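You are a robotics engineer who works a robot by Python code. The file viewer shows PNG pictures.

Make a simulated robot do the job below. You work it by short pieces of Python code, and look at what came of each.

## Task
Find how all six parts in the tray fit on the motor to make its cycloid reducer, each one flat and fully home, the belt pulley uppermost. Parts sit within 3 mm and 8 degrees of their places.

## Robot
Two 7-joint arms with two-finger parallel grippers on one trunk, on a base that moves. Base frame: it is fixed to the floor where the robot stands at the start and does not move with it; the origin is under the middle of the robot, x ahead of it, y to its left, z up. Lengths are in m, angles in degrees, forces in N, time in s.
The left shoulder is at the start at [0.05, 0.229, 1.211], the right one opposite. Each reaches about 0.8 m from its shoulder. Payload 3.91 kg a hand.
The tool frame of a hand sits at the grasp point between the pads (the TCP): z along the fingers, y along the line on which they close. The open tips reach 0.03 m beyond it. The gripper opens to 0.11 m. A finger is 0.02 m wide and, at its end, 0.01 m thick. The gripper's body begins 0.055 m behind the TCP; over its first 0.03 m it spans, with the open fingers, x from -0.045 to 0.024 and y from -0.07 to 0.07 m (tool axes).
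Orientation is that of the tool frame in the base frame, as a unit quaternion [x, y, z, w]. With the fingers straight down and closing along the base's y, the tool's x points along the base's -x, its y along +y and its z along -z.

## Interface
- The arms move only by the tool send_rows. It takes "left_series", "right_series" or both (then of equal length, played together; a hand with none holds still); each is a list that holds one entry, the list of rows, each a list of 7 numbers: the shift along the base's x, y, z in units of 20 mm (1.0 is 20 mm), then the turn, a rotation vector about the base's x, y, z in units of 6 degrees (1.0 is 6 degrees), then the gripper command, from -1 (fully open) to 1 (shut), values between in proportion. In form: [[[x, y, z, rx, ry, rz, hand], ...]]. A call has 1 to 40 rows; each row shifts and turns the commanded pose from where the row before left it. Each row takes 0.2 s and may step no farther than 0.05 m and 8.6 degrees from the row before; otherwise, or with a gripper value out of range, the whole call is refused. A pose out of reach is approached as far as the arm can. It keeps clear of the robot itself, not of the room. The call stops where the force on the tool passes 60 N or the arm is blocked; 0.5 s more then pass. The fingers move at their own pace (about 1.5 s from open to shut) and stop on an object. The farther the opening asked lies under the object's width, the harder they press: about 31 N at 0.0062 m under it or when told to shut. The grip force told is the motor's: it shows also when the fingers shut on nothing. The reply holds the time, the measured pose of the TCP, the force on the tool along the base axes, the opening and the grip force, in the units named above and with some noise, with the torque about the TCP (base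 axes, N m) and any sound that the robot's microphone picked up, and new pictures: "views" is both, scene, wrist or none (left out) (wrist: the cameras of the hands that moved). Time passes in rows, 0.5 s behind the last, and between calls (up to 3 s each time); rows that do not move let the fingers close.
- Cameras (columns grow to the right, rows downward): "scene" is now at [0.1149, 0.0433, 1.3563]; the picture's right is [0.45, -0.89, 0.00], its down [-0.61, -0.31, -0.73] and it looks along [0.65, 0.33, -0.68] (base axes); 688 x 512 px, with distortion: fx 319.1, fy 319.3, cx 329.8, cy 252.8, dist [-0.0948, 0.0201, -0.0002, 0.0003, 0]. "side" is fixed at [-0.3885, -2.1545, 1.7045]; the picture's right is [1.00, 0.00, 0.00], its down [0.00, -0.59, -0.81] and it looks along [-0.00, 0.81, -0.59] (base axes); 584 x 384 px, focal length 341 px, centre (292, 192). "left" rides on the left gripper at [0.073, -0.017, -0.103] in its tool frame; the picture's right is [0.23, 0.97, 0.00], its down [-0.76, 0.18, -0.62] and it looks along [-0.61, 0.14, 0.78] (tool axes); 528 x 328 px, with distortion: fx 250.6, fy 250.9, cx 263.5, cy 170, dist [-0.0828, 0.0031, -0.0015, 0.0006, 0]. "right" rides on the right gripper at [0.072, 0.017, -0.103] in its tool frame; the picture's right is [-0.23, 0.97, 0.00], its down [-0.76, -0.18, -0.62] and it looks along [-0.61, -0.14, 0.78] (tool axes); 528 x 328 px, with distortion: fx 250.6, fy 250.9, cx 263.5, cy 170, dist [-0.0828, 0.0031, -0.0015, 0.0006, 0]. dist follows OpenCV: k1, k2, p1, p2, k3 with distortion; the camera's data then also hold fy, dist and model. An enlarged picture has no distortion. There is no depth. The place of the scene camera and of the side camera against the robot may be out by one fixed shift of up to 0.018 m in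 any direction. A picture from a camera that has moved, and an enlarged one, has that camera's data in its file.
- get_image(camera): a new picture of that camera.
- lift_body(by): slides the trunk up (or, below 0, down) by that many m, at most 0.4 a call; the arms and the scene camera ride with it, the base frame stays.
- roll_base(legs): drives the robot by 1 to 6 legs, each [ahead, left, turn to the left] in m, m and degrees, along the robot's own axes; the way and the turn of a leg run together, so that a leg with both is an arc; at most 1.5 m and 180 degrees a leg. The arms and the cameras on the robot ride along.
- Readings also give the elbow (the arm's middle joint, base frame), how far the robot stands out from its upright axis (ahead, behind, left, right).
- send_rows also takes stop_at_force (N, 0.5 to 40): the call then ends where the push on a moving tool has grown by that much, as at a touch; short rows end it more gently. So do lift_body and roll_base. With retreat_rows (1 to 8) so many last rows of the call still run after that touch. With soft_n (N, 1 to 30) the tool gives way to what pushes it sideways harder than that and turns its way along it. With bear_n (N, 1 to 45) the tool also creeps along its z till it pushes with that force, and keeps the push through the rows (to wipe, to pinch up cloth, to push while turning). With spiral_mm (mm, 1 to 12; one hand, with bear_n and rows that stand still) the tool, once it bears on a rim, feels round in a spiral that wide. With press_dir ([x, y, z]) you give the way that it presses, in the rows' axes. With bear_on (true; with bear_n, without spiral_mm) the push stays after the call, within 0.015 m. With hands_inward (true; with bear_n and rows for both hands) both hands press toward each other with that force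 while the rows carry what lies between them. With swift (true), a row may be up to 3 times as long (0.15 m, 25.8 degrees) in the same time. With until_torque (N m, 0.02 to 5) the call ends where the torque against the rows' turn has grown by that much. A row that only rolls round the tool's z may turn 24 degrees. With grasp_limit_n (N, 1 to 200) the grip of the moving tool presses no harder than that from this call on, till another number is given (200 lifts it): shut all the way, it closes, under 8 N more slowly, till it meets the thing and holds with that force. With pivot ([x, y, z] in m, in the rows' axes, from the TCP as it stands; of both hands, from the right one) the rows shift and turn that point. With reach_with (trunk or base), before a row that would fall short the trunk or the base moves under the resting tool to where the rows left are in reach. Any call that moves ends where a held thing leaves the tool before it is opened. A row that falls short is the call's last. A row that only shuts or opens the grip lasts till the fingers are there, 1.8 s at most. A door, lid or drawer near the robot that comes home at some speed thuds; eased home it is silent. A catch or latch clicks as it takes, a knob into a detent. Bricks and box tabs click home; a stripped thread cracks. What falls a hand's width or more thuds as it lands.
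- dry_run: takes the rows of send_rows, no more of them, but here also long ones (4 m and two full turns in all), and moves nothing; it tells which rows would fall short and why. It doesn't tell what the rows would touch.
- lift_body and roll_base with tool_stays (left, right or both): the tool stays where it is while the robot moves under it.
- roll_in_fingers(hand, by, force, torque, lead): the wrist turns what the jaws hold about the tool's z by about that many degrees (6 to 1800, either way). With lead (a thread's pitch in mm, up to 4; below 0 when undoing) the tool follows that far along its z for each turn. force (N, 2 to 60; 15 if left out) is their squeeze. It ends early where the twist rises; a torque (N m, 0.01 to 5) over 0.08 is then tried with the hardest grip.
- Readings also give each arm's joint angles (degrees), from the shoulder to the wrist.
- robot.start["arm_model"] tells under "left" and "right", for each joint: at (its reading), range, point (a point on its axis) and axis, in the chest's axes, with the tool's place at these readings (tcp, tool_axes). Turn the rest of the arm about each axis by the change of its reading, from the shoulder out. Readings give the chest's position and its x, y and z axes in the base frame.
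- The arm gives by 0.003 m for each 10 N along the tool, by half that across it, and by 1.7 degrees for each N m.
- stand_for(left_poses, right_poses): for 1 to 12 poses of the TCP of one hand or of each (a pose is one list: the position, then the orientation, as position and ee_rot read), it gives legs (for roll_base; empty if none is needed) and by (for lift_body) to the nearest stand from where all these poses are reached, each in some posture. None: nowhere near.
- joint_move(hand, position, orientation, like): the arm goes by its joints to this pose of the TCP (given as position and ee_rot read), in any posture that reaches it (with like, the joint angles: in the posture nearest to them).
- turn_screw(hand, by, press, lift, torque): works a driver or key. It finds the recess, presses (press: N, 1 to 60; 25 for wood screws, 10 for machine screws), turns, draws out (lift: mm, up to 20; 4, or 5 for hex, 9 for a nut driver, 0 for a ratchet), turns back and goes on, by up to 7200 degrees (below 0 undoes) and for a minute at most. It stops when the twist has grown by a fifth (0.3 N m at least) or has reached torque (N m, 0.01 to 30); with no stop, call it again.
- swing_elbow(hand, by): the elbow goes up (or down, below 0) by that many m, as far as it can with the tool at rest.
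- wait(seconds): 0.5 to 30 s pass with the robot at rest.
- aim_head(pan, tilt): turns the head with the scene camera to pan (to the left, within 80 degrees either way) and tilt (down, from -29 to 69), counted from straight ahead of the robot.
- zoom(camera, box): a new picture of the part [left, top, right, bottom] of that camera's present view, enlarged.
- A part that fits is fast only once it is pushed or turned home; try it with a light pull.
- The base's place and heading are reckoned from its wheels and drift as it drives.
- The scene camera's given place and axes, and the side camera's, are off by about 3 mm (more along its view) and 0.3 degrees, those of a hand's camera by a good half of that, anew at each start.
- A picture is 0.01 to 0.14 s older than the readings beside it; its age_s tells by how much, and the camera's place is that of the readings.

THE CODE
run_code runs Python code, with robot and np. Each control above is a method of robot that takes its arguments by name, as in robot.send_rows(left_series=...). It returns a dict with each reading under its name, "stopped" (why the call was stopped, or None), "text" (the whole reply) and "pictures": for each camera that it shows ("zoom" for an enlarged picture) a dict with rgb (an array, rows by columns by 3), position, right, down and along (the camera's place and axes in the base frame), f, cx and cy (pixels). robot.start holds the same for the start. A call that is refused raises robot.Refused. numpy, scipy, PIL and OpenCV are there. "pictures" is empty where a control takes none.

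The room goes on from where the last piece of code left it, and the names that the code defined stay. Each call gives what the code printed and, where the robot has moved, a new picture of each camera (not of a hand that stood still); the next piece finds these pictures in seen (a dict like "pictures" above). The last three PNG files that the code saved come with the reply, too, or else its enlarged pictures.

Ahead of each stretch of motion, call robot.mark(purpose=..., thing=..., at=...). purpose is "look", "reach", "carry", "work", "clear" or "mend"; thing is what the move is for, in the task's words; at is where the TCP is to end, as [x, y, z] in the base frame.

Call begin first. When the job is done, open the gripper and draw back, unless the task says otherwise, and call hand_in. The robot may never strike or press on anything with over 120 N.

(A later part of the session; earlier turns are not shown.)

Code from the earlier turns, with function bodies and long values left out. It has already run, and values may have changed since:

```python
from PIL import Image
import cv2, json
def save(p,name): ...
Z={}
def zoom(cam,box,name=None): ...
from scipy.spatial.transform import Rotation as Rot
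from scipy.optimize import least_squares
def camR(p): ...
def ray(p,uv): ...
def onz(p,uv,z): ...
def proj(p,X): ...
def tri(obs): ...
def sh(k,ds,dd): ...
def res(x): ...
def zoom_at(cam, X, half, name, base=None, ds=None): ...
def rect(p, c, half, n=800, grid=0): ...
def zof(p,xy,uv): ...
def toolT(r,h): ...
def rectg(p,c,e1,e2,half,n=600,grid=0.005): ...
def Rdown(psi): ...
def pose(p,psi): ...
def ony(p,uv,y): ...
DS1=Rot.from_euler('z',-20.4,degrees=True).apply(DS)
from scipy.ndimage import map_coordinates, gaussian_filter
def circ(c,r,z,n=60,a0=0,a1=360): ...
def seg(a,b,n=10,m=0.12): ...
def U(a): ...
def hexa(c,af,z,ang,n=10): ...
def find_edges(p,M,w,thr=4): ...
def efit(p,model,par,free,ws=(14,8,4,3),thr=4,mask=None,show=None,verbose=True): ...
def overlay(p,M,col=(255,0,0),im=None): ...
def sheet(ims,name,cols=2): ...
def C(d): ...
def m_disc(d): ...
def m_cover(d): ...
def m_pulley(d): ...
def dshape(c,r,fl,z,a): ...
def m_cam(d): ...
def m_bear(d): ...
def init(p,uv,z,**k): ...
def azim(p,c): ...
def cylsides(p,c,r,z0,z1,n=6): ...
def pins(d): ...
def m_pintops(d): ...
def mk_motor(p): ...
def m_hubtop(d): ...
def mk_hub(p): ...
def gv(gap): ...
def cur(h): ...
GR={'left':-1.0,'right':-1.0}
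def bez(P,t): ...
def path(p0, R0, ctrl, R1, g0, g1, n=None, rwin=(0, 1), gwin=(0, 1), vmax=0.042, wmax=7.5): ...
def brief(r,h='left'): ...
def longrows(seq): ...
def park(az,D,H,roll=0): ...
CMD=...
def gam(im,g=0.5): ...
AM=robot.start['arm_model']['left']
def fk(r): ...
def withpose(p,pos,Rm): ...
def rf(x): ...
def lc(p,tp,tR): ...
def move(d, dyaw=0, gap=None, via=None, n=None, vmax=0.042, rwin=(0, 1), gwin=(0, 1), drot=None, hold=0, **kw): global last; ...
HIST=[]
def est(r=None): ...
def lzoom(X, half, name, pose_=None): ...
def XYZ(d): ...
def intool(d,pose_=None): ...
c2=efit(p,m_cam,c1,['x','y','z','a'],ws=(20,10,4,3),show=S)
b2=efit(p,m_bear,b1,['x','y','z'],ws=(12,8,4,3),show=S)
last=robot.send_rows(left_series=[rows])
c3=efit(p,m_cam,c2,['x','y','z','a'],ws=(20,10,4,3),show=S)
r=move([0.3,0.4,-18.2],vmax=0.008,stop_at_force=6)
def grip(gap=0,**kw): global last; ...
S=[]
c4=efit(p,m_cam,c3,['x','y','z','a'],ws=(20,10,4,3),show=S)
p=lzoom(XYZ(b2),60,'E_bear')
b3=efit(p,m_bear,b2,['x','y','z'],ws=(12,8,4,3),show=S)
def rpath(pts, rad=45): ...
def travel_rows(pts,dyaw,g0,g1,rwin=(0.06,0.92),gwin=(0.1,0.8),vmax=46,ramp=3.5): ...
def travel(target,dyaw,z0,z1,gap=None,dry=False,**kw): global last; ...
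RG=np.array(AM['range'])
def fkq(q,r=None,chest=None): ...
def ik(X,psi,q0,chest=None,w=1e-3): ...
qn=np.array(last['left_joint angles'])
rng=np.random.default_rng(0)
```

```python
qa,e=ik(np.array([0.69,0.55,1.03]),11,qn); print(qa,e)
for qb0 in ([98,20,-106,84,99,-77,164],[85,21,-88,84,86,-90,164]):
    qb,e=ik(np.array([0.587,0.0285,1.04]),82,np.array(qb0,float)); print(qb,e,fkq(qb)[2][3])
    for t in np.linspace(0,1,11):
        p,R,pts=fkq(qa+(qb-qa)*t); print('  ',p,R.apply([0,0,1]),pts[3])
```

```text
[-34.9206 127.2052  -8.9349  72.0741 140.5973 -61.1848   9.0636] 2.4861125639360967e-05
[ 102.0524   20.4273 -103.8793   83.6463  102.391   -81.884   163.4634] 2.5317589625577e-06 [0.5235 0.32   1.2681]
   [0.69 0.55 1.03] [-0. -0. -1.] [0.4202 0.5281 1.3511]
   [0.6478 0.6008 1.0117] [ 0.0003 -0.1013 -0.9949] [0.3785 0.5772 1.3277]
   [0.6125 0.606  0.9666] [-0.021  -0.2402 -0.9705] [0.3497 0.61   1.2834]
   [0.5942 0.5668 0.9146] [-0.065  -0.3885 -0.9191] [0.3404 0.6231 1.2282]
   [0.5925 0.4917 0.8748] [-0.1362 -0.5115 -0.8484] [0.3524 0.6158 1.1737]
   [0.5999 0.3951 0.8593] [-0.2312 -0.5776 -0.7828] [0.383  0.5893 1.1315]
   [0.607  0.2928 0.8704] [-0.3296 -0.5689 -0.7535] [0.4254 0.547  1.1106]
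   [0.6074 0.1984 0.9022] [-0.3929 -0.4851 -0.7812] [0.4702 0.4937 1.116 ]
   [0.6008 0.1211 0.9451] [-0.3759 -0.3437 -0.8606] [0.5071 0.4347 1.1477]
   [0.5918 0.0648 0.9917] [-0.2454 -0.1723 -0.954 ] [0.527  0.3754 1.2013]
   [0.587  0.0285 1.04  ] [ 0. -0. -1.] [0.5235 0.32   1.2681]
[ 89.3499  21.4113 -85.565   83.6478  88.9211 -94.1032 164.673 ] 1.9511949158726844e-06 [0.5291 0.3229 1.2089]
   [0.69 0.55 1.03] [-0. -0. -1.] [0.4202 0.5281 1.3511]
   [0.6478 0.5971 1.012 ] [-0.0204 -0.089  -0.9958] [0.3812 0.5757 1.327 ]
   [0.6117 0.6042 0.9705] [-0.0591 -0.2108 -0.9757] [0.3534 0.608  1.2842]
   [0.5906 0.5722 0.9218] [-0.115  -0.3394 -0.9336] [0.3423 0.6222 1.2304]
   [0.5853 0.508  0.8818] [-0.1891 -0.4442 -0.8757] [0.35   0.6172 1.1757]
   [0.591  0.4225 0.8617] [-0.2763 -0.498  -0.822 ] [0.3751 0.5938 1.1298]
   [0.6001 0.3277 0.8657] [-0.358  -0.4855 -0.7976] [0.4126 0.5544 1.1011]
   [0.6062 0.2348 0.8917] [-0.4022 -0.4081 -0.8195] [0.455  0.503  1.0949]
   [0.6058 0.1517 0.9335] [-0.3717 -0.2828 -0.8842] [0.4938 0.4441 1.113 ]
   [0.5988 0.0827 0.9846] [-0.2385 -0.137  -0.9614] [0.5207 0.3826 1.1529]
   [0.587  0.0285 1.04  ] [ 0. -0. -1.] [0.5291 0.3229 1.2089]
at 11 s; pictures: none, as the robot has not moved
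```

```python
def track(q,Xs,psis):
    for X,psi in zip(Xs,psis): q,e=ik(X,psi,q,w=1e-2)
    return q,e
res_=[]
for A in ([0.67,0.55,1.02],[0.64,0.54,1.03],[0.62,0.52,1.03]):
    qa,e=track(qn,np.linspace([0.7046,0.5643,0.895],A,6),np.linspace(11,20,6)); print(A,qa.round(0),e)
    for B,psi in (([0.60,0.45,1.04],30),([0.59,0.35,1.04],45),([0.587,0.2,1.04],60),([0.587,0.0285,1.04],82)):
        for q1 in (45,60,75,90):
            qb,e=ik(np.array(B),psi,np.array([q1,55,-q1,90,80,-95,80.]),w=np.array([1,0,0,0,0,0,0])*0.05+1e-4)
            if e>0.5: continue
            T=[fkq(qa+(qb-qa)*t) for t in np.linspace(0,1,15)]
            print('   ',B,qb.round(0),'zmin %.3f zmax %.3f tilt %.0f'%(min(t[0][2] for t in T),max(t[0][2] for t in T),max(np.degrees(np.arccos(-t[1].apply([0,0,1])[2].clip(-1,1))) for t in T)),'elb',T[-1][2][3][2].round(3))
```

```text
[0.67, 0.55, 1.02] [-34. 134. -20.  78. 153. -53.  12.] 0.0003730500192984757
    [0.6, 0.45, 1.04] [ 45.  88. -41. 106.  90. -95.  68.] zmin 1.011 zmax 1.040 tilt 12 elb 1.206
    [0.6, 0.45, 1.04] [ 60.  89. -56. 106.  90. -94.  68.] zmin 1.007 zmax 1.040 tilt 12 elb 1.208
    [0.6, 0.45, 1.04] [ 75.  89. -71. 106.  91. -94.  68.] zmin 1.000 zmax 1.040 tilt 13 elb 1.21
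    [0.6, 0.45, 1.04] [ 90.  89. -86. 106.  91. -93.  68.] zmin 0.992 zmax 1.042 tilt 15 elb 1.212
    [0.59, 0.35, 1.04] [  45.   69.  -33.  113.   82. -108.  100.] zmin 0.979 zmax 1.040 tilt 20 elb 1.138
    [0.59, 0.35, 1.04] [  60.   74.  -52.  113.   86. -101.  101.] zmin 0.979 zmax 1.040 tilt 20 elb 1.172
    [0.59, 0.35, 1.04] [ 75.  77. -69. 113.  89. -97. 101.] zmin 0.975 zmax 1.040 tilt 20 elb 1.194
    [0.59, 0.35, 1.04] [ 90.  77. -86. 113.  91. -93. 101.] zmin 0.967 zmax 1.040 tilt 21 elb 1.212
    [0.587, 0.2, 1.04] [  61.   44.  -48.  107.   75. -115.  133.] zmin 0.922 zmax 1.040 tilt 30 elb 1.108
    [0.587, 0.2, 1.04] [  61.   44.  -48.  107.   75. -115.  133.] zmin 0.922 zmax 1.040 tilt 30 elb 1.108
    [0.587, 0.2, 1.04] [  75.   50.  -67.  107.   84. -103.  135.] zmin 0.924 zmax 1.040 tilt 30 elb 1.163
    [0.587, 0.2, 1.04] [ 90.  52. -86. 107.  91. -93. 135.] zmin 0.921 zmax 1.040 tilt 31 elb 1.212
    [0.587, 0.0285, 1.04] [  69.   14.  -55.   84.   64. -115.  159.] zmin 0.848 zmax 1.040 tilt 35 elb 1.111
    [0.587, 0.0285, 1.04] [  69.   14.  -55.   84.   64. -115.  159.] zmin 0.848 zmax 1.040 tilt 35 elb 1.111
    [0.587, 0.0285, 1.04] [  75.   18.  -65.   84.   73. -108.  162.] zmin 0.854 zmax 1.040 tilt 36 elb 1.141
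    [0.587, 0.0285, 1.04] [ 90.  21. -86.  84.  90. -93. 165.] zmin 0.860 zmax 1.040 tilt 39 elb 1.212
[0.64, 0.54, 1.03] [-27. 137. -26.  88. 153. -50.  13.] 0.00043882398267496286
    [0.6, 0.45, 1.04] [ 45.  88. -41. 106.  90. -95.  68.] zmin 1.014 zmax 1.040 tilt 12 elb 1.206
    [0.6, 0.45, 1.04] [ 60.  89. -56. 106.  90. -94.  68.] zmin 1.009 zmax 1.040 tilt 12 elb 1.208
    [0.6, 0.45, 1.04] [ 75.  89. -71. 106.  91. -94.  68.] zmin 1.002 zmax 1.042 tilt 13 elb 1.21
    [0.6, 0.45, 1.04] [ 90.  89. -86. 106.  91. -93.  68.] zmin 0.994 zmax 1.046 tilt 15 elb 1.212
    [0.59, 0.35, 1.04] [  45.   69.  -33.  113.   82. -108.  100.] zmin 0.985 zmax 1.040 tilt 20 elb 1.138
    [0.59, 0.35, 1.04] [  60.   74.  -52.  113.   86. -101.  101.] zmin 0.984 zmax 1.040 tilt 19 elb 1.172
    [0.59, 0.35, 1.04] [ 75.  77. -69. 113.  89. -97. 101.] zmin 0.979 zmax 1.040 tilt 20 elb 1.194
    [0.59, 0.35, 1.04] [ 90.  77. -86. 113.  91. -93. 101.] zmin 0.971 zmax 1.040 tilt 21 elb 1.212
    [0.587, 0.2, 1.04] [  61.   44.  -48.  107.   75. -115.  133.] zmin 0.932 zmax 1.040 tilt 28 elb 1.108
    [0.587, 0.2, 1.04] [  61.   44.  -48.  107.   75. -115.  133.] zmin 0.932 zmax 1.040 tilt 28 elb 1.108
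    [0.587, 0.2, 1.04] [  75.   50.  -67.  107.   84. -103.  135.] zmin 0.934 zmax 1.040 tilt 29 elb 1.163
    [0.587, 0.2, 1.04] [ 90.  52. -86. 107.  91. -93. 135.] zmin 0.930 zmax 1.040 tilt 31 elb 1.212
    [0.587, 0.0285, 1.04] [  69.   14.  -55.   84.   64. -115.  159.] zmin 0.863 zmax 1.040 tilt 33 elb 1.111
    [0.587, 0.0285, 1.04] [  69.   14.  -55.   84.   64. -115.  159.] zmin 0.863 zmax 1.040 tilt 33 elb 1.111
    [0.587, 0.0285, 1.04] [  75.   18.  -65.   84.   73. -108.  162.] zmin 0.868 zmax 1.040 tilt 35 elb 1.141
    [0.587, 0.0285, 1.04] [ 90.  21. -86.  84.  90. -93. 165.] zmin 0.874 zmax 1.040 tilt 39 elb 1.212
[0.62, 0.52, 1.03] [-24. 140. -29.  95. 154. -46.  15.] 0.00047188586141650617
    [0.6, 0.45, 1.04] [ 45.  88. -41. 106.  90. -95.  68.] zmin 1.017 zmax 1.040 tilt 11 elb 1.206
    [0.6, 0.45, 1.04] [ 60.  89. -56. 106.  90. -94.  68.] zmin 1.012 zmax 1.040 tilt 12 elb 1.208
    [0.6, 0.45, 1.04] [ 75.  89. -71. 106.  91. -94.  68.] zmin 1.005 zmax 1.043 tilt 13 elb 1.21
    [0.6, 0.45, 1.04] [ 90.  89. -86. 106.  91. -93.  68.] zmin 0.996 zmax 1.046 tilt 15 elb 1.212
    [0.59, 0.35, 1.04] [  45.   69.  -33.  113.   82. -108.  100.] zmin 0.990 zmax 1.040 tilt 19 elb 1.138
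    [0.59, 0.35, 1.04] [  60.   74.  -52.  113.   86. -101.  101.] zmin 0.988 zmax 1.040 tilt 19 elb 1.172
    [0.59, 0.35, 1.04] [ 75.  77. -69. 113.  89. -97. 101.] zmin 0.983 zmax 1.040 tilt 20 elb 1.194
    [0.59, 0.35, 1.04] [ 90.  77. -86. 113.  91. -93. 101.] zmin 0.975 zmax 1.040 tilt 21 elb 1.212
    [0.587, 0.2, 1.04] [  61.   44.  -48.  107.   75. -115.  133.] zmin 0.940 zmax 1.040 tilt 27 elb 1.108
    [0.587, 0.2, 1.04] [  61.   44.  -48.  107.   75. -115.  133.] zmin 0.940 zmax 1.040 tilt 27 elb 1.108
    [0.587, 0.2, 1.04] [  75.   50.  -67.  107.   84. -103.  135.] zmin 0.941 zmax 1.040 tilt 28 elb 1.163
    [0.587, 0.2, 1.04] [ 90.  52. -86. 107.  91. -93. 135.] zmin 0.937 zmax 1.040 tilt 31 elb 1.212
    [0.587, 0.0285, 1.04] [  69.   14.  -55.   84.   64. -115.  159.] zmin 0.874 zmax 1.040 tilt 32 elb 1.111
    [0.587, 0.0285, 1.04] [  69.   14.  -55.   84.   64. -115.  159.] zmin 0.874 zmax 1.040 tilt 32 elb 1.111
    [0.587, 0.0285, 1.04] [  75.   18.  -65.   84.   73. -108.  162.] zmin 0.878 zmax 1.040 tilt 34 elb 1.141
    [0.587, 0.0285, 1.04] [ 90.  21. -86.  84.  90. -93. 165.] zmin 0.883 zmax 1.040 tilt 38 elb 1.212
at 11 s; pictures: none, as the robot has not moved
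```

```python
robot.mark(purpose='carry',thing='eccentric cam onto the motor shaft',at=[0.587,0.0285,0.965])
move([-30,-14,128],7,via=[[0,0,80]],rwin=(0.3,1))
B=np.array([0.605,0.41,1.05]); qb,e=ik(B,36,np.array([78,82,-76,108,90,-95,80.]),w=np.array([1,0,0,0,0,0,0])*0.05+1e-4); print(qb,e)
try:
    last=robot.joint_move(hand='left',position=B.tolist(),orientation=Rdown(36).as_quat().tolist(),like=qb.tolist()); brief(last); print(last['left_joint angles'],last['chest position']); HIST.append(last)
    CMD=[B.copy(),Rdown(36)]
except robot.Refused as ex: print('refused',ex)
```

```text
t 12.9 stop None pos [0.6734, 0.5515, 1.0247] yaw 18.17 tilt [0. 0.] F [-0.4, 0.4, -1.1] T [-0.01, -0.02, -0.02] gap 0.0188 grip 30.5
   left joints allow a turn about the tool's z of : [200.0, -160.0]
  fk [0.6732 0.5507 1.0236] cmd [0.675  0.5526 1.0216] rows 6
[ 78.      83.0848 -71.6059 107.2254  90.5441 -96.6106  80.44  ] 1.3321953669822928e-08
t 16.8 stop None pos [0.6049, 0.411, 1.0513] yaw 36.11 tilt [0. 0.] F [1.6, 0.2, 0.4] T [-0.02, -0.01, 0.0] gap 0.0188 grip 31.4
[70.4, 82.6, -63.3, 107.3, 89.8, -97.8, 80.7] [0.0917, 0.1408, 1.2111]
at 17 s; pictures: scene, left, side
```

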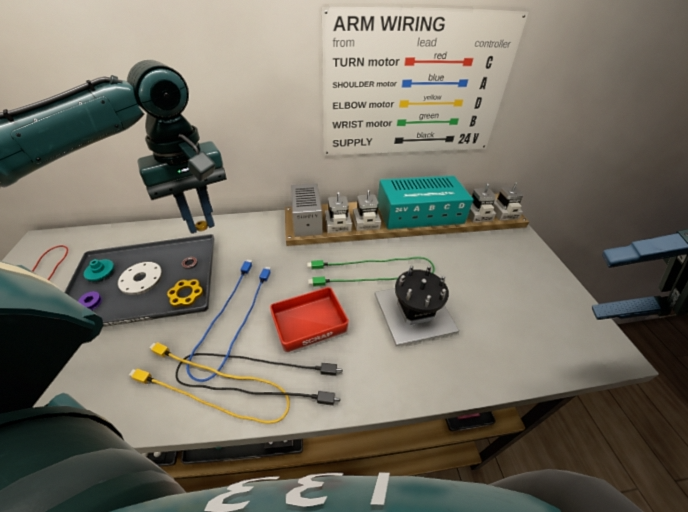

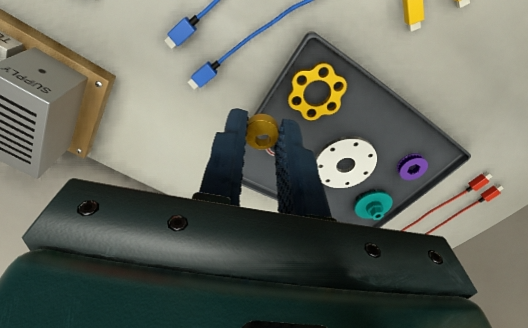

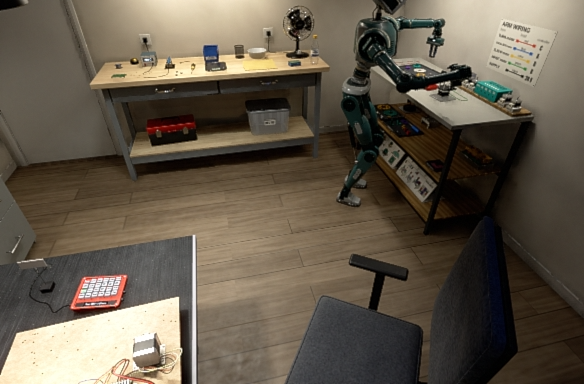

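```python
G_pose=est()
lzoom([610,590,870],150,'G_tray'); lzoom([613,699,885],44,'G_hub'); lzoom([537,666,875],44,'G_pulley')
tp=est()[0]*1000; d=np.array([587,28.5,993])-tp
rows=path(np.zeros(3),Rot.identity(),[np.r_[d[:2],5]/1000,d/1000],Rot.from_euler('z',45.8,degrees=True),1,1)
t=robot.dry_run(left_series=[rows])['text']; print(t)
if 'every row is' in t:
    move(d,45.8,via=[np.r_[d[:2],5]]); print(last['left_joint angles'])
    H1=est()
    lzoom([586,31.5,950],110,'H_all'); lzoom(H1[0]*1000-[0,0,30],50,'H_cam')
    zoom_at('right',[0.586,0.031,0.956],44,'HR'); zoom_at('scene',[0.586,0.031,0.952],44,'HS',ds=DS1)
    sheet([Z['H_all']['rgb'],Z['H_cam']['rgb'],Z['HR']['rgb'],Z['HS']['rgb']],'r1.png')
```

```text
every row is in reach
t 19.8 stop None pos [0.5869, 0.0286, 0.9907] yaw 81.56 tilt [ 0.05 -0.41] F [0.7, -0.2, 0.2] T [-0.01, 0.01, -0.01] gap 0.0188 grip 30.0
   left joints allow a turn about the tool's z of : [330.0, -10.0]
  fk [0.5867 0.0273 0.9912] cmd [0.5873 0.0283 0.9923] rows 13
[77.2, 20.4, -76.8, 83.5, 77.0, -96.8, 163.0]
at 20 s; pictures: scene, left, side, r1.png
```

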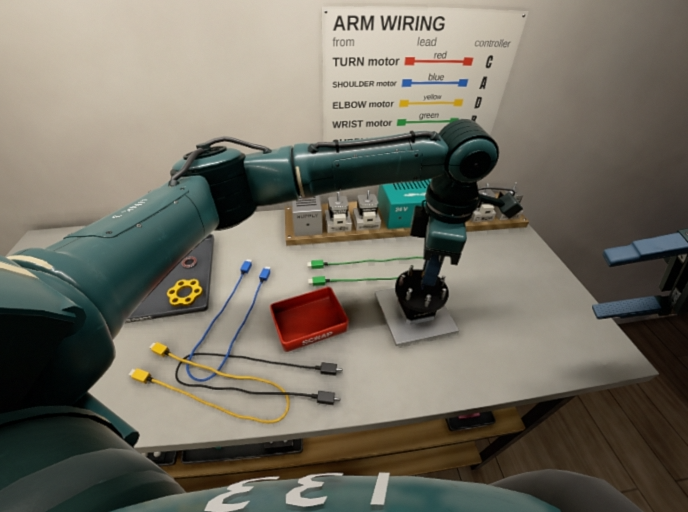

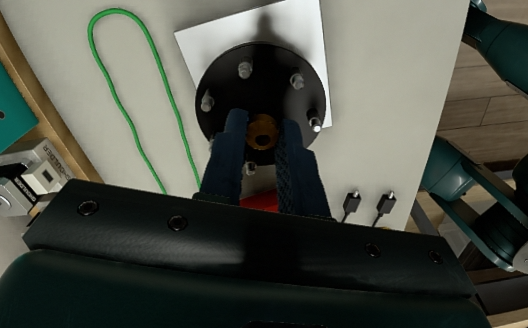

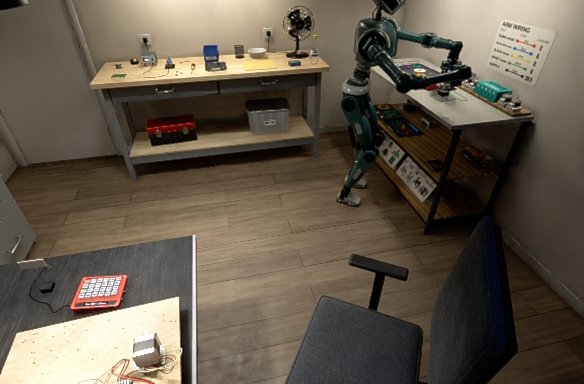

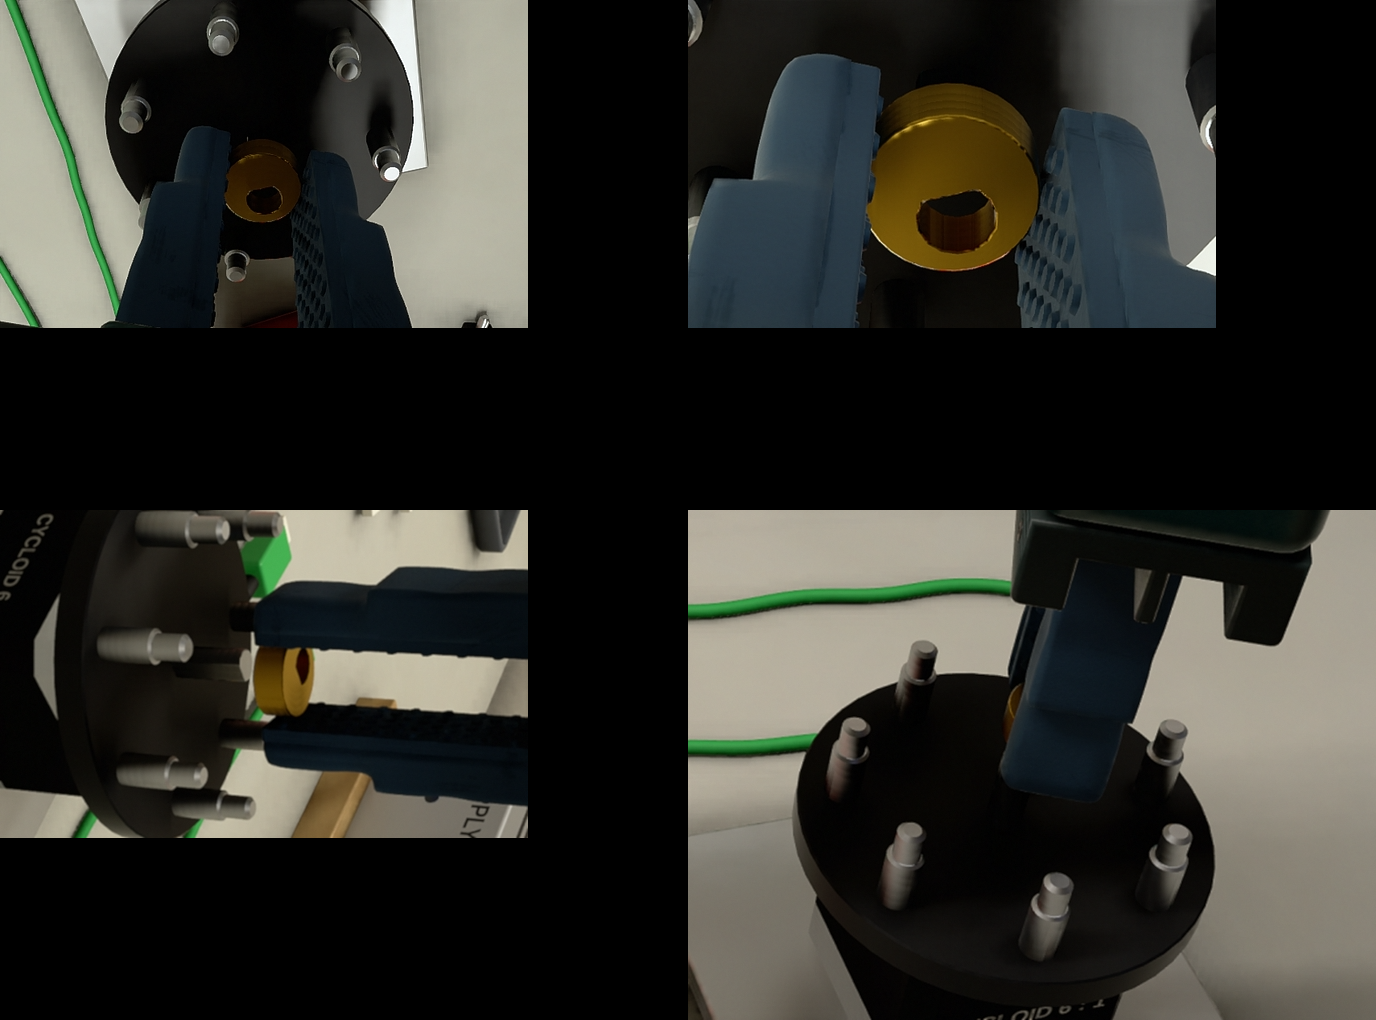

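```python
S=[]
p=Z['H_all']
T={0:(222,42),-1:(348,69),-2:(392,174),1:(131,120),3:(235,274)}
A=np.array([onz(p,uv,0.955)[:2]*1000-36*U(-71.4+360/7*k) for k,uv in T.items()]); print(A)
ml=dict(x=A[:,0].mean(),y=A[:,1].mean(),z=955,R=36,a=-71.4,rt=2.0,rp=46,hp=22)
PZ=[lzoom(np.r_[pins(ml)[k%7],950],44,'H_pin%d'%k,H1) for k in T]
def ring(ks,rim=None):
    def m(d):
        P=pins(d); L=[circ(P[k%7],d['rt'],d['z'],20) for k in ks]
        for a0,a1 in (rim or []): L.append(circ(C(d),d['rp'],d['z']-d['hp'],int((a1-a0)/3),a0,a1))
        return np.vstack(L)
    return m
ml=efit(PZ,ring(list(T)),ml,['x','y','z','a','rt'],ws=(6,4,3,2),show=S)
cl=efit(Z['H_cam'],m_cam,dict(c4,**init(Z['H_cam'],(264,192),H1[0][2]*1000-23.2),a=288.4),['x','y','a'],ws=(10,4,3),show=S)
cl2=efit(Z['H_cam'],m_cam,cl,['x','y','z','a'],ws=(4,3)); print(intool(cl2,H1))
sheet([gam(i,0.7) for i in S],'r1.png')
```

```text
[[587.1391  31.3561]
 [588.0422  31.2422]
 [587.7931  31.466 ]
 [586.8846  30.5313]
 [587.6865  29.9166]]
{'x': 587.63, 'y': 30.81, 'z': 955.23, 'R': 36.0, 'a': -71.61, 'rt': 2.3, 'rp': 46.0, 'hp': 22.0} n 60 med 0.71
{'x': 587.04, 'y': 28.09, 'z': 967.76, 'a': 288.1, 'e': 2.98, 'rh': 4.46, 'fl': 3.24, 'ro': 9.71} n 108 med 0.47
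{'x': 587.02, 'y': 28.22, 'z': 967.54, 'a': 287.91, 'e': 2.98, 'rh': 4.46, 'fl': 3.24, 'ro': 9.71} n 108 med 0.47
[-0.4462 -0.1465 23.4202]
at 20 s; pictures: r1.png
```

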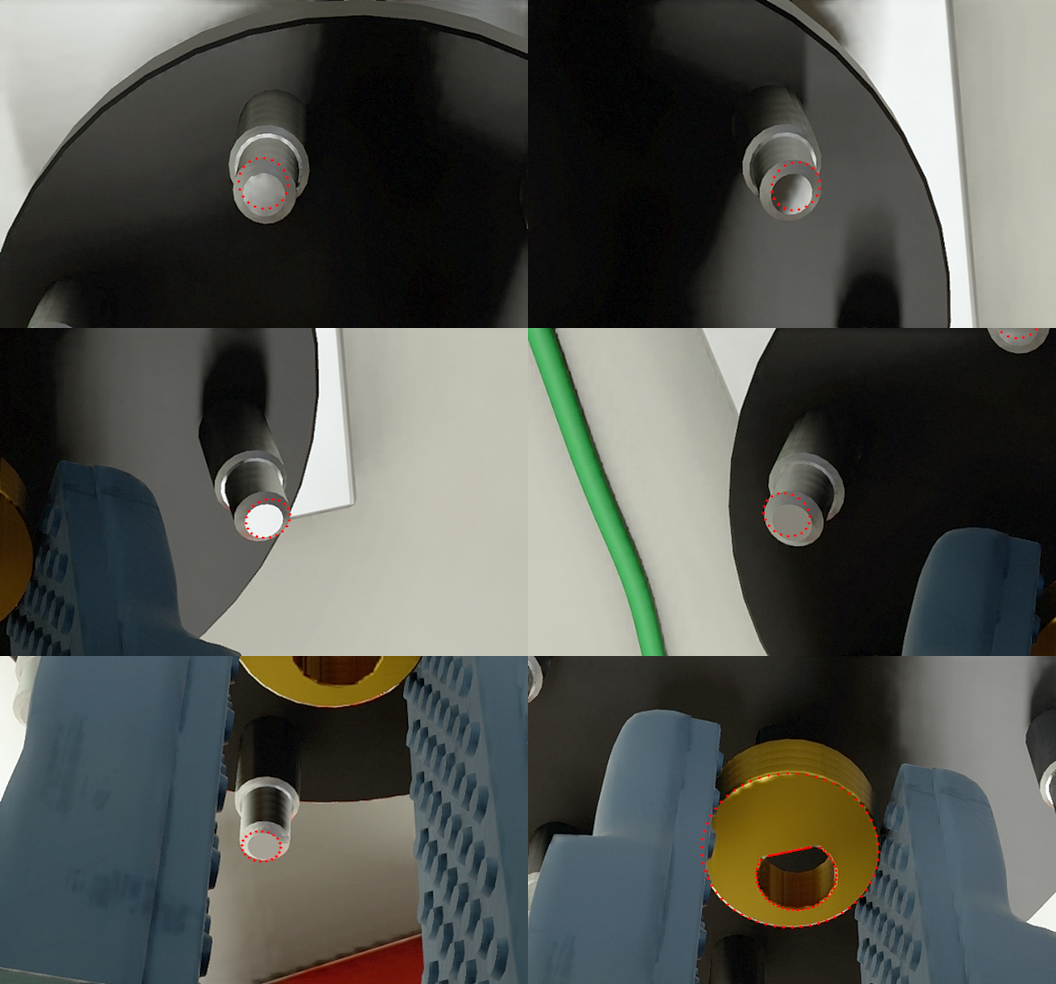

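```python
def pnp(obs,d):
    def f(x):
        e=dict(d,x=x[0],y=x[1],z=x[2],a=x[3]); P=pins(e)
        return np.concatenate([proj(p,np.r_[P[k%7],x[2]]/1000)[0]-uv for p,k,uv in obs])
    s_=least_squares(f,[d['x'],d['y'],d['z'],d['a']]); print('pnp',s_.x,np.abs(s_.fun).max()); return dict(d,**dict(zip('xyza',s_.x)))
def ring(ks,p,rim=None):
    az=azim(p,np.array([587,31.]))
    def m(d):
        P=pins(d); L=[circ(P[k%7],d['rt'],d['z'],20) for k in ks]+[circ(P[k%7],d['r1'],d['z']-d['hc'],14,az+90,az+270) for k in ks]
        for a0,a1 in (rim or []): L.append(circ(C(d),d['rp'],d['z']-d['hp'],int((a1-a0)/3),a0,a1))
        return np.vstack(L)
    return m
S=[]
ml=pnp([(PZ[0],0,(264,191)),(PZ[1],-1,(264,194)),(PZ[2],-2,(265,193)),(PZ[3],1,(264,193)),(PZ[4],3,(263,191))],dict(ml,rt=1.87,r1=2.97,hc=1.1))
ml=efit(PZ,ring(list(T),PZ[0]),ml,['x','y','z','a','rt','r1','hc'],ws=(3,2,2),show=S)
p=Z['HR']
mr=pnp([(p,-1,(186,138)),(p,-2,(223,20)),(p,0,(202,264)),(p,1,(250,297)),(p,-3,(278,15))],ml)
mr=efit(p,ring([-1,-2,0,1,-3],p),mr,['x','y','z','a'],ws=(2,2))
def m_camR(d):
    az=azim(Z['HR'],C(cl))
    return np.vstack([m_cam(d),circ(C(d),10,d['z']-d['h'],24,az-60,az+60)])
cr=efit(p,m_camR,dict(cl,**init(p,(299,170),cl['z']-ml['z']+mr['z']),h=8.2),['x','y','h'],ws=(4,3,2))
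im=overlay(p,np.vstack([m_camR(cr),ring(range(7),p)(mr),dshape(C(mr),3.9,2.74,mr['z']-2.3,mr['a'])]))
print('left : hole-shaft',C(cl)-3*U(cl['a'])-C(ml),cl['z']-ml['z'],cl['a']-ml['a'])
print('right: hole-shaft',C(cr)-3*U(cr['a'])-C(mr))
sheet([gam(i,0.7) for i in S],'r1.png'); Image.fromarray(cv2.resize(gam(im,0.7),None,fx=2.4,fy=2.4,interpolation=cv2.INTER_CUBIC)).save('r2.png')
```

```text
pnp [587.4399  32.0347 953.8065 -71.4593] 1.177519482428238
{'x': 587.43, 'y': 32.34, 'z': 953.38, 'R': 36.0, 'a': -71.28, 'rt': 2.01, 'rp': 46.0, 'hp': 22.0, 'r1': 3.01, 'hc': 1.02} n 184 med 0.22
pnp [584.1953  32.9767 951.8719 -71.4047] 0.9328272966324107
{'x': 583.47, 'y': 31.28, 'z': 953.41, 'R': 36.0, 'a': -71.54, 'rt': 2.01, 'rp': 46.0, 'hp': 22.0, 'r1': 3.01, 'hc': 1.02} n 148 med 0.35
{'x': 582.71, 'y': 26.72, 'z': 967.79, 'a': 288.1, 'e': 2.98, 'rh': 4.46, 'fl': 3.24, 'ro': 9.71, 'h': 7.67} n 117 med 0.3
left : hole-shaft [-1.3185 -1.3959] 14.380938117212963 359.37921763518784
right: hole-shaft [-1.6919 -1.7146]
at 20 s; pictures: r1.png, r2.png
```

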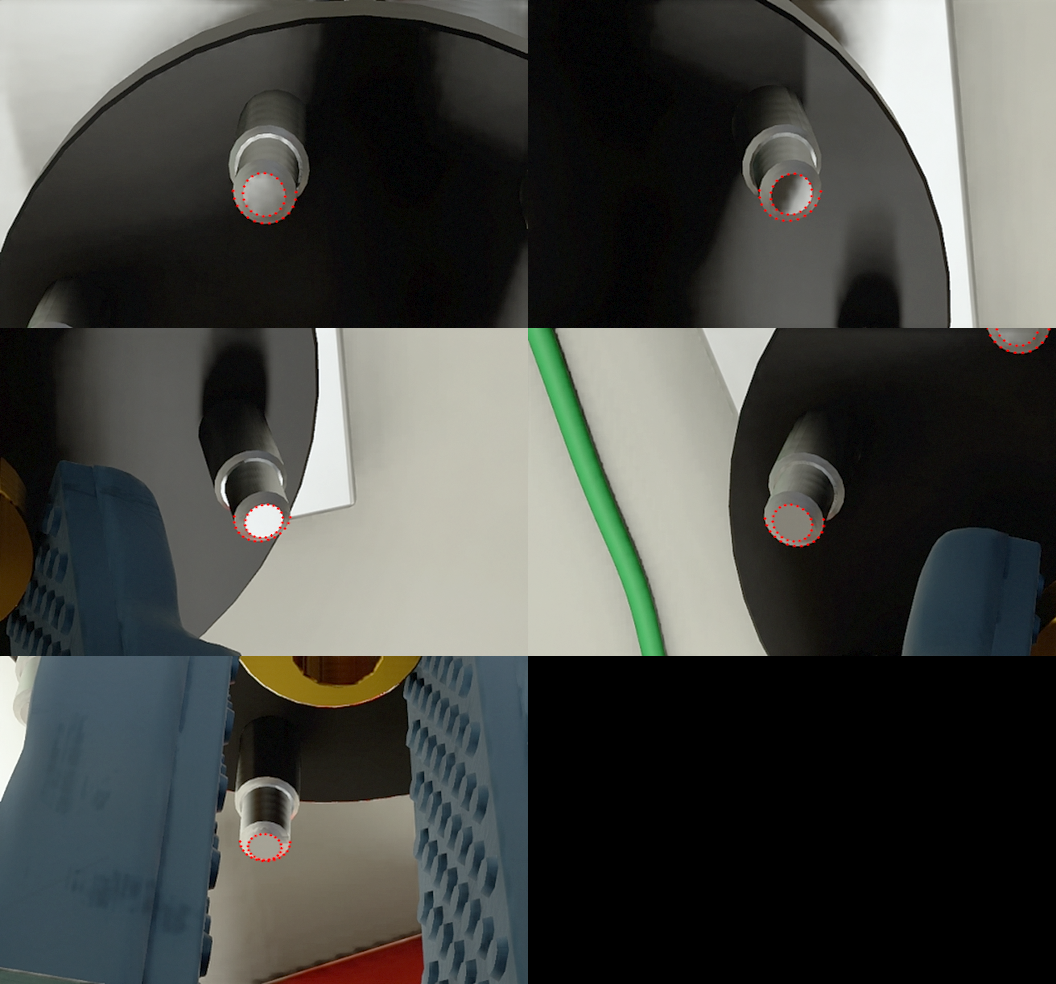

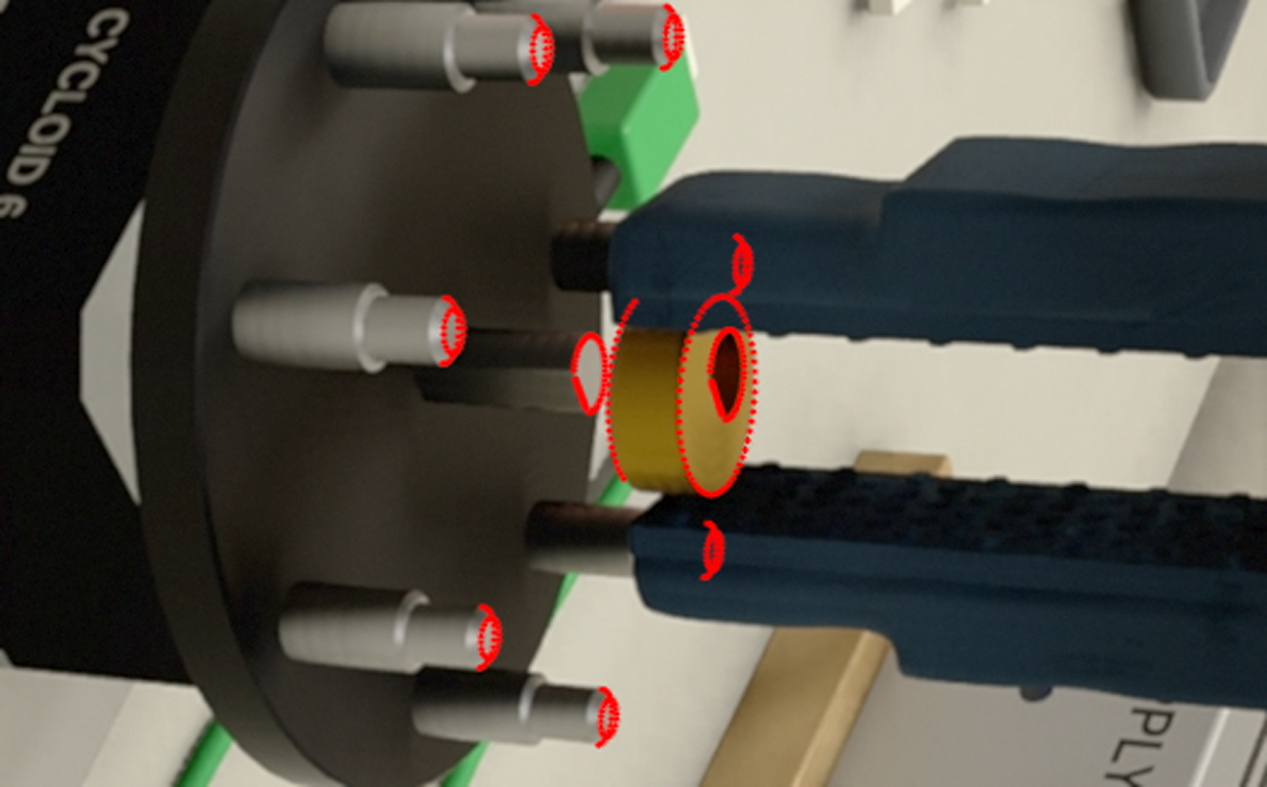

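```python
def escore(p,M):
    if '_gx' not in p:
        g=gaussian_filter(np.sqrt(p['rgb'].astype(float))*16,(1.2,1.2,0)); p['_gy'],p['_gx']=np.gradient(g,axis=(0,1))
    uv=proj(p,M[:,:3]/1000); t=proj(p,(M[:,:3]+0.05*M[:,3:])/1000)-uv; t/=np.linalg.norm(t,axis=1)[:,None]
    H,W=p['rgb'].shape[:2]; ok=(uv[:,0]>1)&(uv[:,0]<W-2)&(uv[:,1]>1)&(uv[:,1]<H-2)
    u=np.round(uv[ok,0]).astype(int); v=np.round(uv[ok,1]).astype(int); t=t[ok]
    gn=np.linalg.norm(p['_gx'][v,u]*t[:,1:2]-p['_gy'][v,u]*t[:,0:1],axis=1); gt=np.linalg.norm(p['_gx'][v,u]*t[:,0:1]+p['_gy'][v,u]*t[:,1:2],axis=1)
    return np.sqrt(np.maximum(gn-gt,0)).sum()
def search(ps,model,par,rng=2.5,step=0.2,dz=(0,),da=(0,)):
    ps=ps if isinstance(ps,list) else [ps]; best=(-1,)
    for a in da:
        M0=model(dict(par,a=par['a']+a) if 'a' in par else par)
        for z in dz:
            for dx in np.arange(-rng,rng+1e-6,step):
                for dy in np.arange(-rng,rng+1e-6,step):
                    sc_=sum(escore(p,M0+[dx,dy,z,0,0,0]) for p in ps)
                    if sc_>best[0]: best=(sc_,dx,dy,z,a)
    o=dict(par,x=par['x']+best[1],y=par['y']+best[2],z=par['z']+best[3])
    if 'a' in par: o['a']=par['a']+best[4]
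    return o
ML=dict(ml); MR=dict(mr)
def motor_left(ks,pose_,show=None,base=None):
    base=base or ML
    PZ=[lzoom(np.r_[pins(base)[k%7],950],44,'pin%d'%k,pose_) for k in ks]
    m=ring(ks,PZ[0]); d=search(PZ,m,base,rng=2.4,step=0.2,dz=(-1,0,1))
    return efit(PZ,m,d,['x','y','z','a'],ws=(3,2,2),show=show)
def motor_right(p,ks=(-1,-2,0,1,-3)):
    m=ring(ks,p); d=search(p,m,MR,rng=4,step=0.25); return efit(p,m,d,['x','y','z','a'],ws=(2,2))
def held(d,pose_):   # part pose in the tool frame
    yt=pose_[1].apply([0,1,0]); return intool(d,pose_),d.get('a',0)-np.degrees(np.arctan2(-yt[0],yt[1]))
def fromheld(d,h,pose_):
    X=pose_[0]*1000+pose_[1].apply(h[0]); yt=pose_[1].apply([0,1,0]); o=dict(d,x=X[0],y=X[1],z=X[2])
    if 'a' in d: o['a']=h[1]+np.degrees(np.arctan2(-yt[0],yt[1]))
    return o
hc=held(cl,H1)
move([1.35,1.4,-7.3],0.6,via=[[1.35,1.4,-2]],n=3)
def meas_cam():
    global cl,cr,ml,mr
    H=est(); S=[]
    ml=motor_left([0,-1,-2,1],H,S); g=fromheld(cl,hc,H); p=lzoom(XYZ(g),50,'H_cam',H)
    cl=efit(p,m_cam,g,['x','y','a'],ws=(6,4,3),show=S); print('in tool',held(cl,H),hc)
    p=zoom_at('right',[0.586,0.031,0.952],46,'HR'); mr=motor_right(p)
    g=dict(cl,h=7.7); g.update(zip('xyz',XYZ(cl)-XYZ(ml)+XYZ(mr))); cr=efit(p,m_camR,g,['x','y'],ws=(4,3,2),show=S)
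    print('left : hole-shaft',C(cl)-3*U(cl['a'])-C(ml),'top over pins',cl['z']-ml['z'],cl['a']-ml['a']-360)
    print('right: hole-shaft',C(cr)-3*U(cr['a'])-C(mr))
    sheet([gam(i,0.7) for i in S],'r1.png')
meas_cam()
```

```text
t 20.6 stop None pos [0.5876, 0.0289, 0.9852] yaw 81.97 tilt [-0.15  0.17] F [0.5, -0.1, -0.3] T [0.01, -0.02, -0.03] gap 0.0188 grip 30.9
   left joints allow a turn about the tool's z of : [330.0, -10.0]
  fk [0.5877 0.0279 0.9851] cmd [0.5886 0.0297 0.985 ] rows 3
{'x': 586.77, 'y': 31.45, 'z': 953.84, 'R': 36.0, 'a': -71.4, 'rt': 2.01, 'rp': 46.0, 'hp': 22.0, 'r1': 3.01, 'hc': 1.02} n 125 med 0.09
{'x': 587.84, 'y': 28.77, 'z': 961.96, 'a': 287.01, 'e': 2.98, 'rh': 4.46, 'fl': 3.24, 'ro': 9.71} n 98 med 0.51
in tool (array([-0.3733, -0.188 , 23.1989]), np.float64(204.99002490765525)) (array([-0.3231, -0.1844, 23.1989]), np.float64(206.51680450106232))
{'x': 583.18, 'y': 30.93, 'z': 953.45, 'R': 36.0, 'a': -71.56, 'rt': 2.01, 'rp': 46.0, 'hp': 22.0, 'r1': 3.01, 'hc': 1.02} n 159 med 0.32
{'x': 583.66, 'y': 27.54, 'z': 961.57, 'a': 287.01, 'e': 2.98, 'rh': 4.46, 'fl': 3.24, 'ro': 9.71, 'h': 7.7} n 114 med 0.26
left : hole-shaft [0.1959 0.1874] top over pins 8.121432144165851 -1.5931733838076525
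right: hole-shaft [-0.3979 -0.5202]
at 21 s; pictures: scene, left, side, r1.png
```

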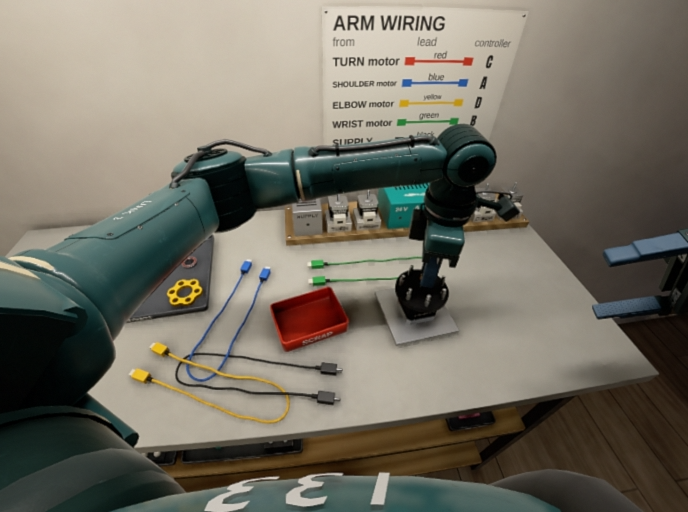

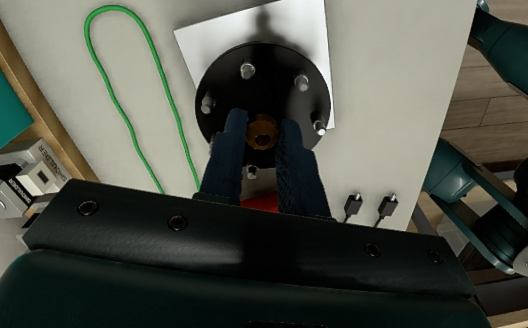

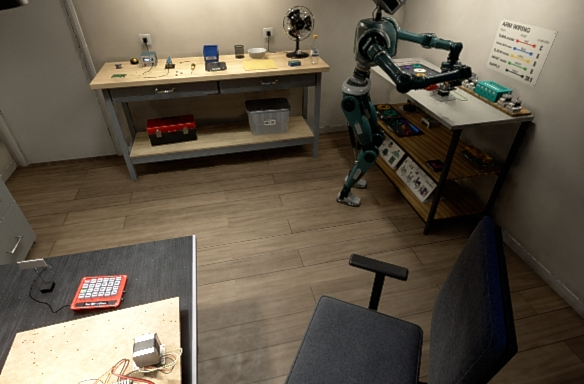

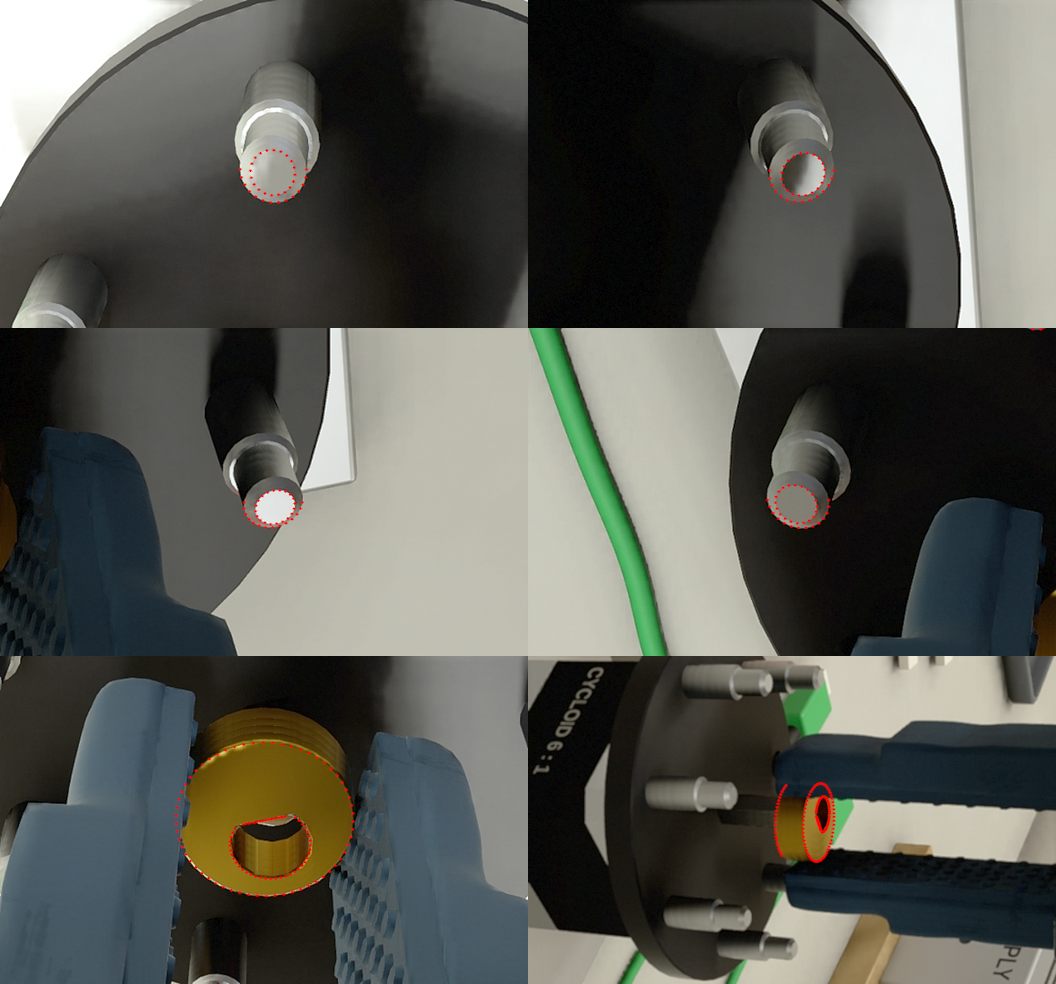

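```python
def down(steps,xy=(0,0),dyaw=0,**kw):
    global last
    rows=[[0,0,-s_/20,0,0,0,GR['left']] for s_ in steps]; rows[0][0]=xy[0]/20; rows[0][1]=xy[1]/20; rows[0][5]=dyaw/6
    z0=est()[0][2]
    last=robot.send_rows(left_series=[rows],**kw); HIST.append(last); brief(last); print('  fk',fk(last)[0],'sank %.1f'%((z0-est()[0][2])*1000)); return last
robot.mark(purpose='work',thing='slide the cam home on the motor shaft',at=[0.5877,0.0285,0.963])
r=down([1.5,1.5,1.5,2,3,4,4,3,1.5,1.5,1],xy=(-0.1,-0.1),dyaw=0.5,stop_at_force=6)
meas_cam()
```

```text
t 23.0 stop None pos [0.5886, 0.0291, 0.9636] yaw 82.94 tilt [-0.08  0.09] F [-0.7, 1.2, 4.3] T [0.05, 0.04, 0.01] gap 0.0188 grip 31.1
   left joints allow a turn about the tool's z of : [330.0, -10.0]
  fk [0.5877 0.0282 0.9629] sank 21.9
{'x': 587.26, 'y': 31.94, 'z': 953.7, 'R': 36.0, 'a': -71.31, 'rt': 2.01, 'rp': 46.0, 'hp': 22.0, 'r1': 3.01, 'hc': 1.02} n 126 med 0.15
{'x': 588.34, 'y': 28.92, 'z': 940.03, 'a': 288.49, 'e': 2.98, 'rh': 4.46, 'fl': 3.24, 'ro': 9.71} n 91 med 0.81
in tool (array([-0.2633, -0.1587, 23.1988]), np.float64(205.54963802330855)) (array([-0.3231, -0.1844, 23.1989]), np.float64(206.51680450106232))
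{'x': 583.37, 'y': 31.38, 'z': 953.31, 'R': 36.0, 'a': -71.48, 'rt': 2.01, 'rp': 46.0, 'hp': 22.0, 'r1': 3.01, 'hc': 1.02} n 159 med 0.37
{'x': 583.9, 'y': 27.85, 'z': 939.64, 'a': 288.49, 'e': 2.98, 'rh': 4.46, 'fl': 3.24, 'ro': 9.71, 'h': 7.7} n 78 med 0.35
left : hole-shaft [ 0.1212 -0.1731] top over pins -13.67119308634119 -0.2033183098801601
right: hole-shaft [-0.4247 -0.6889]
at 23 s; pictures: scene, left, side, r1.png
```

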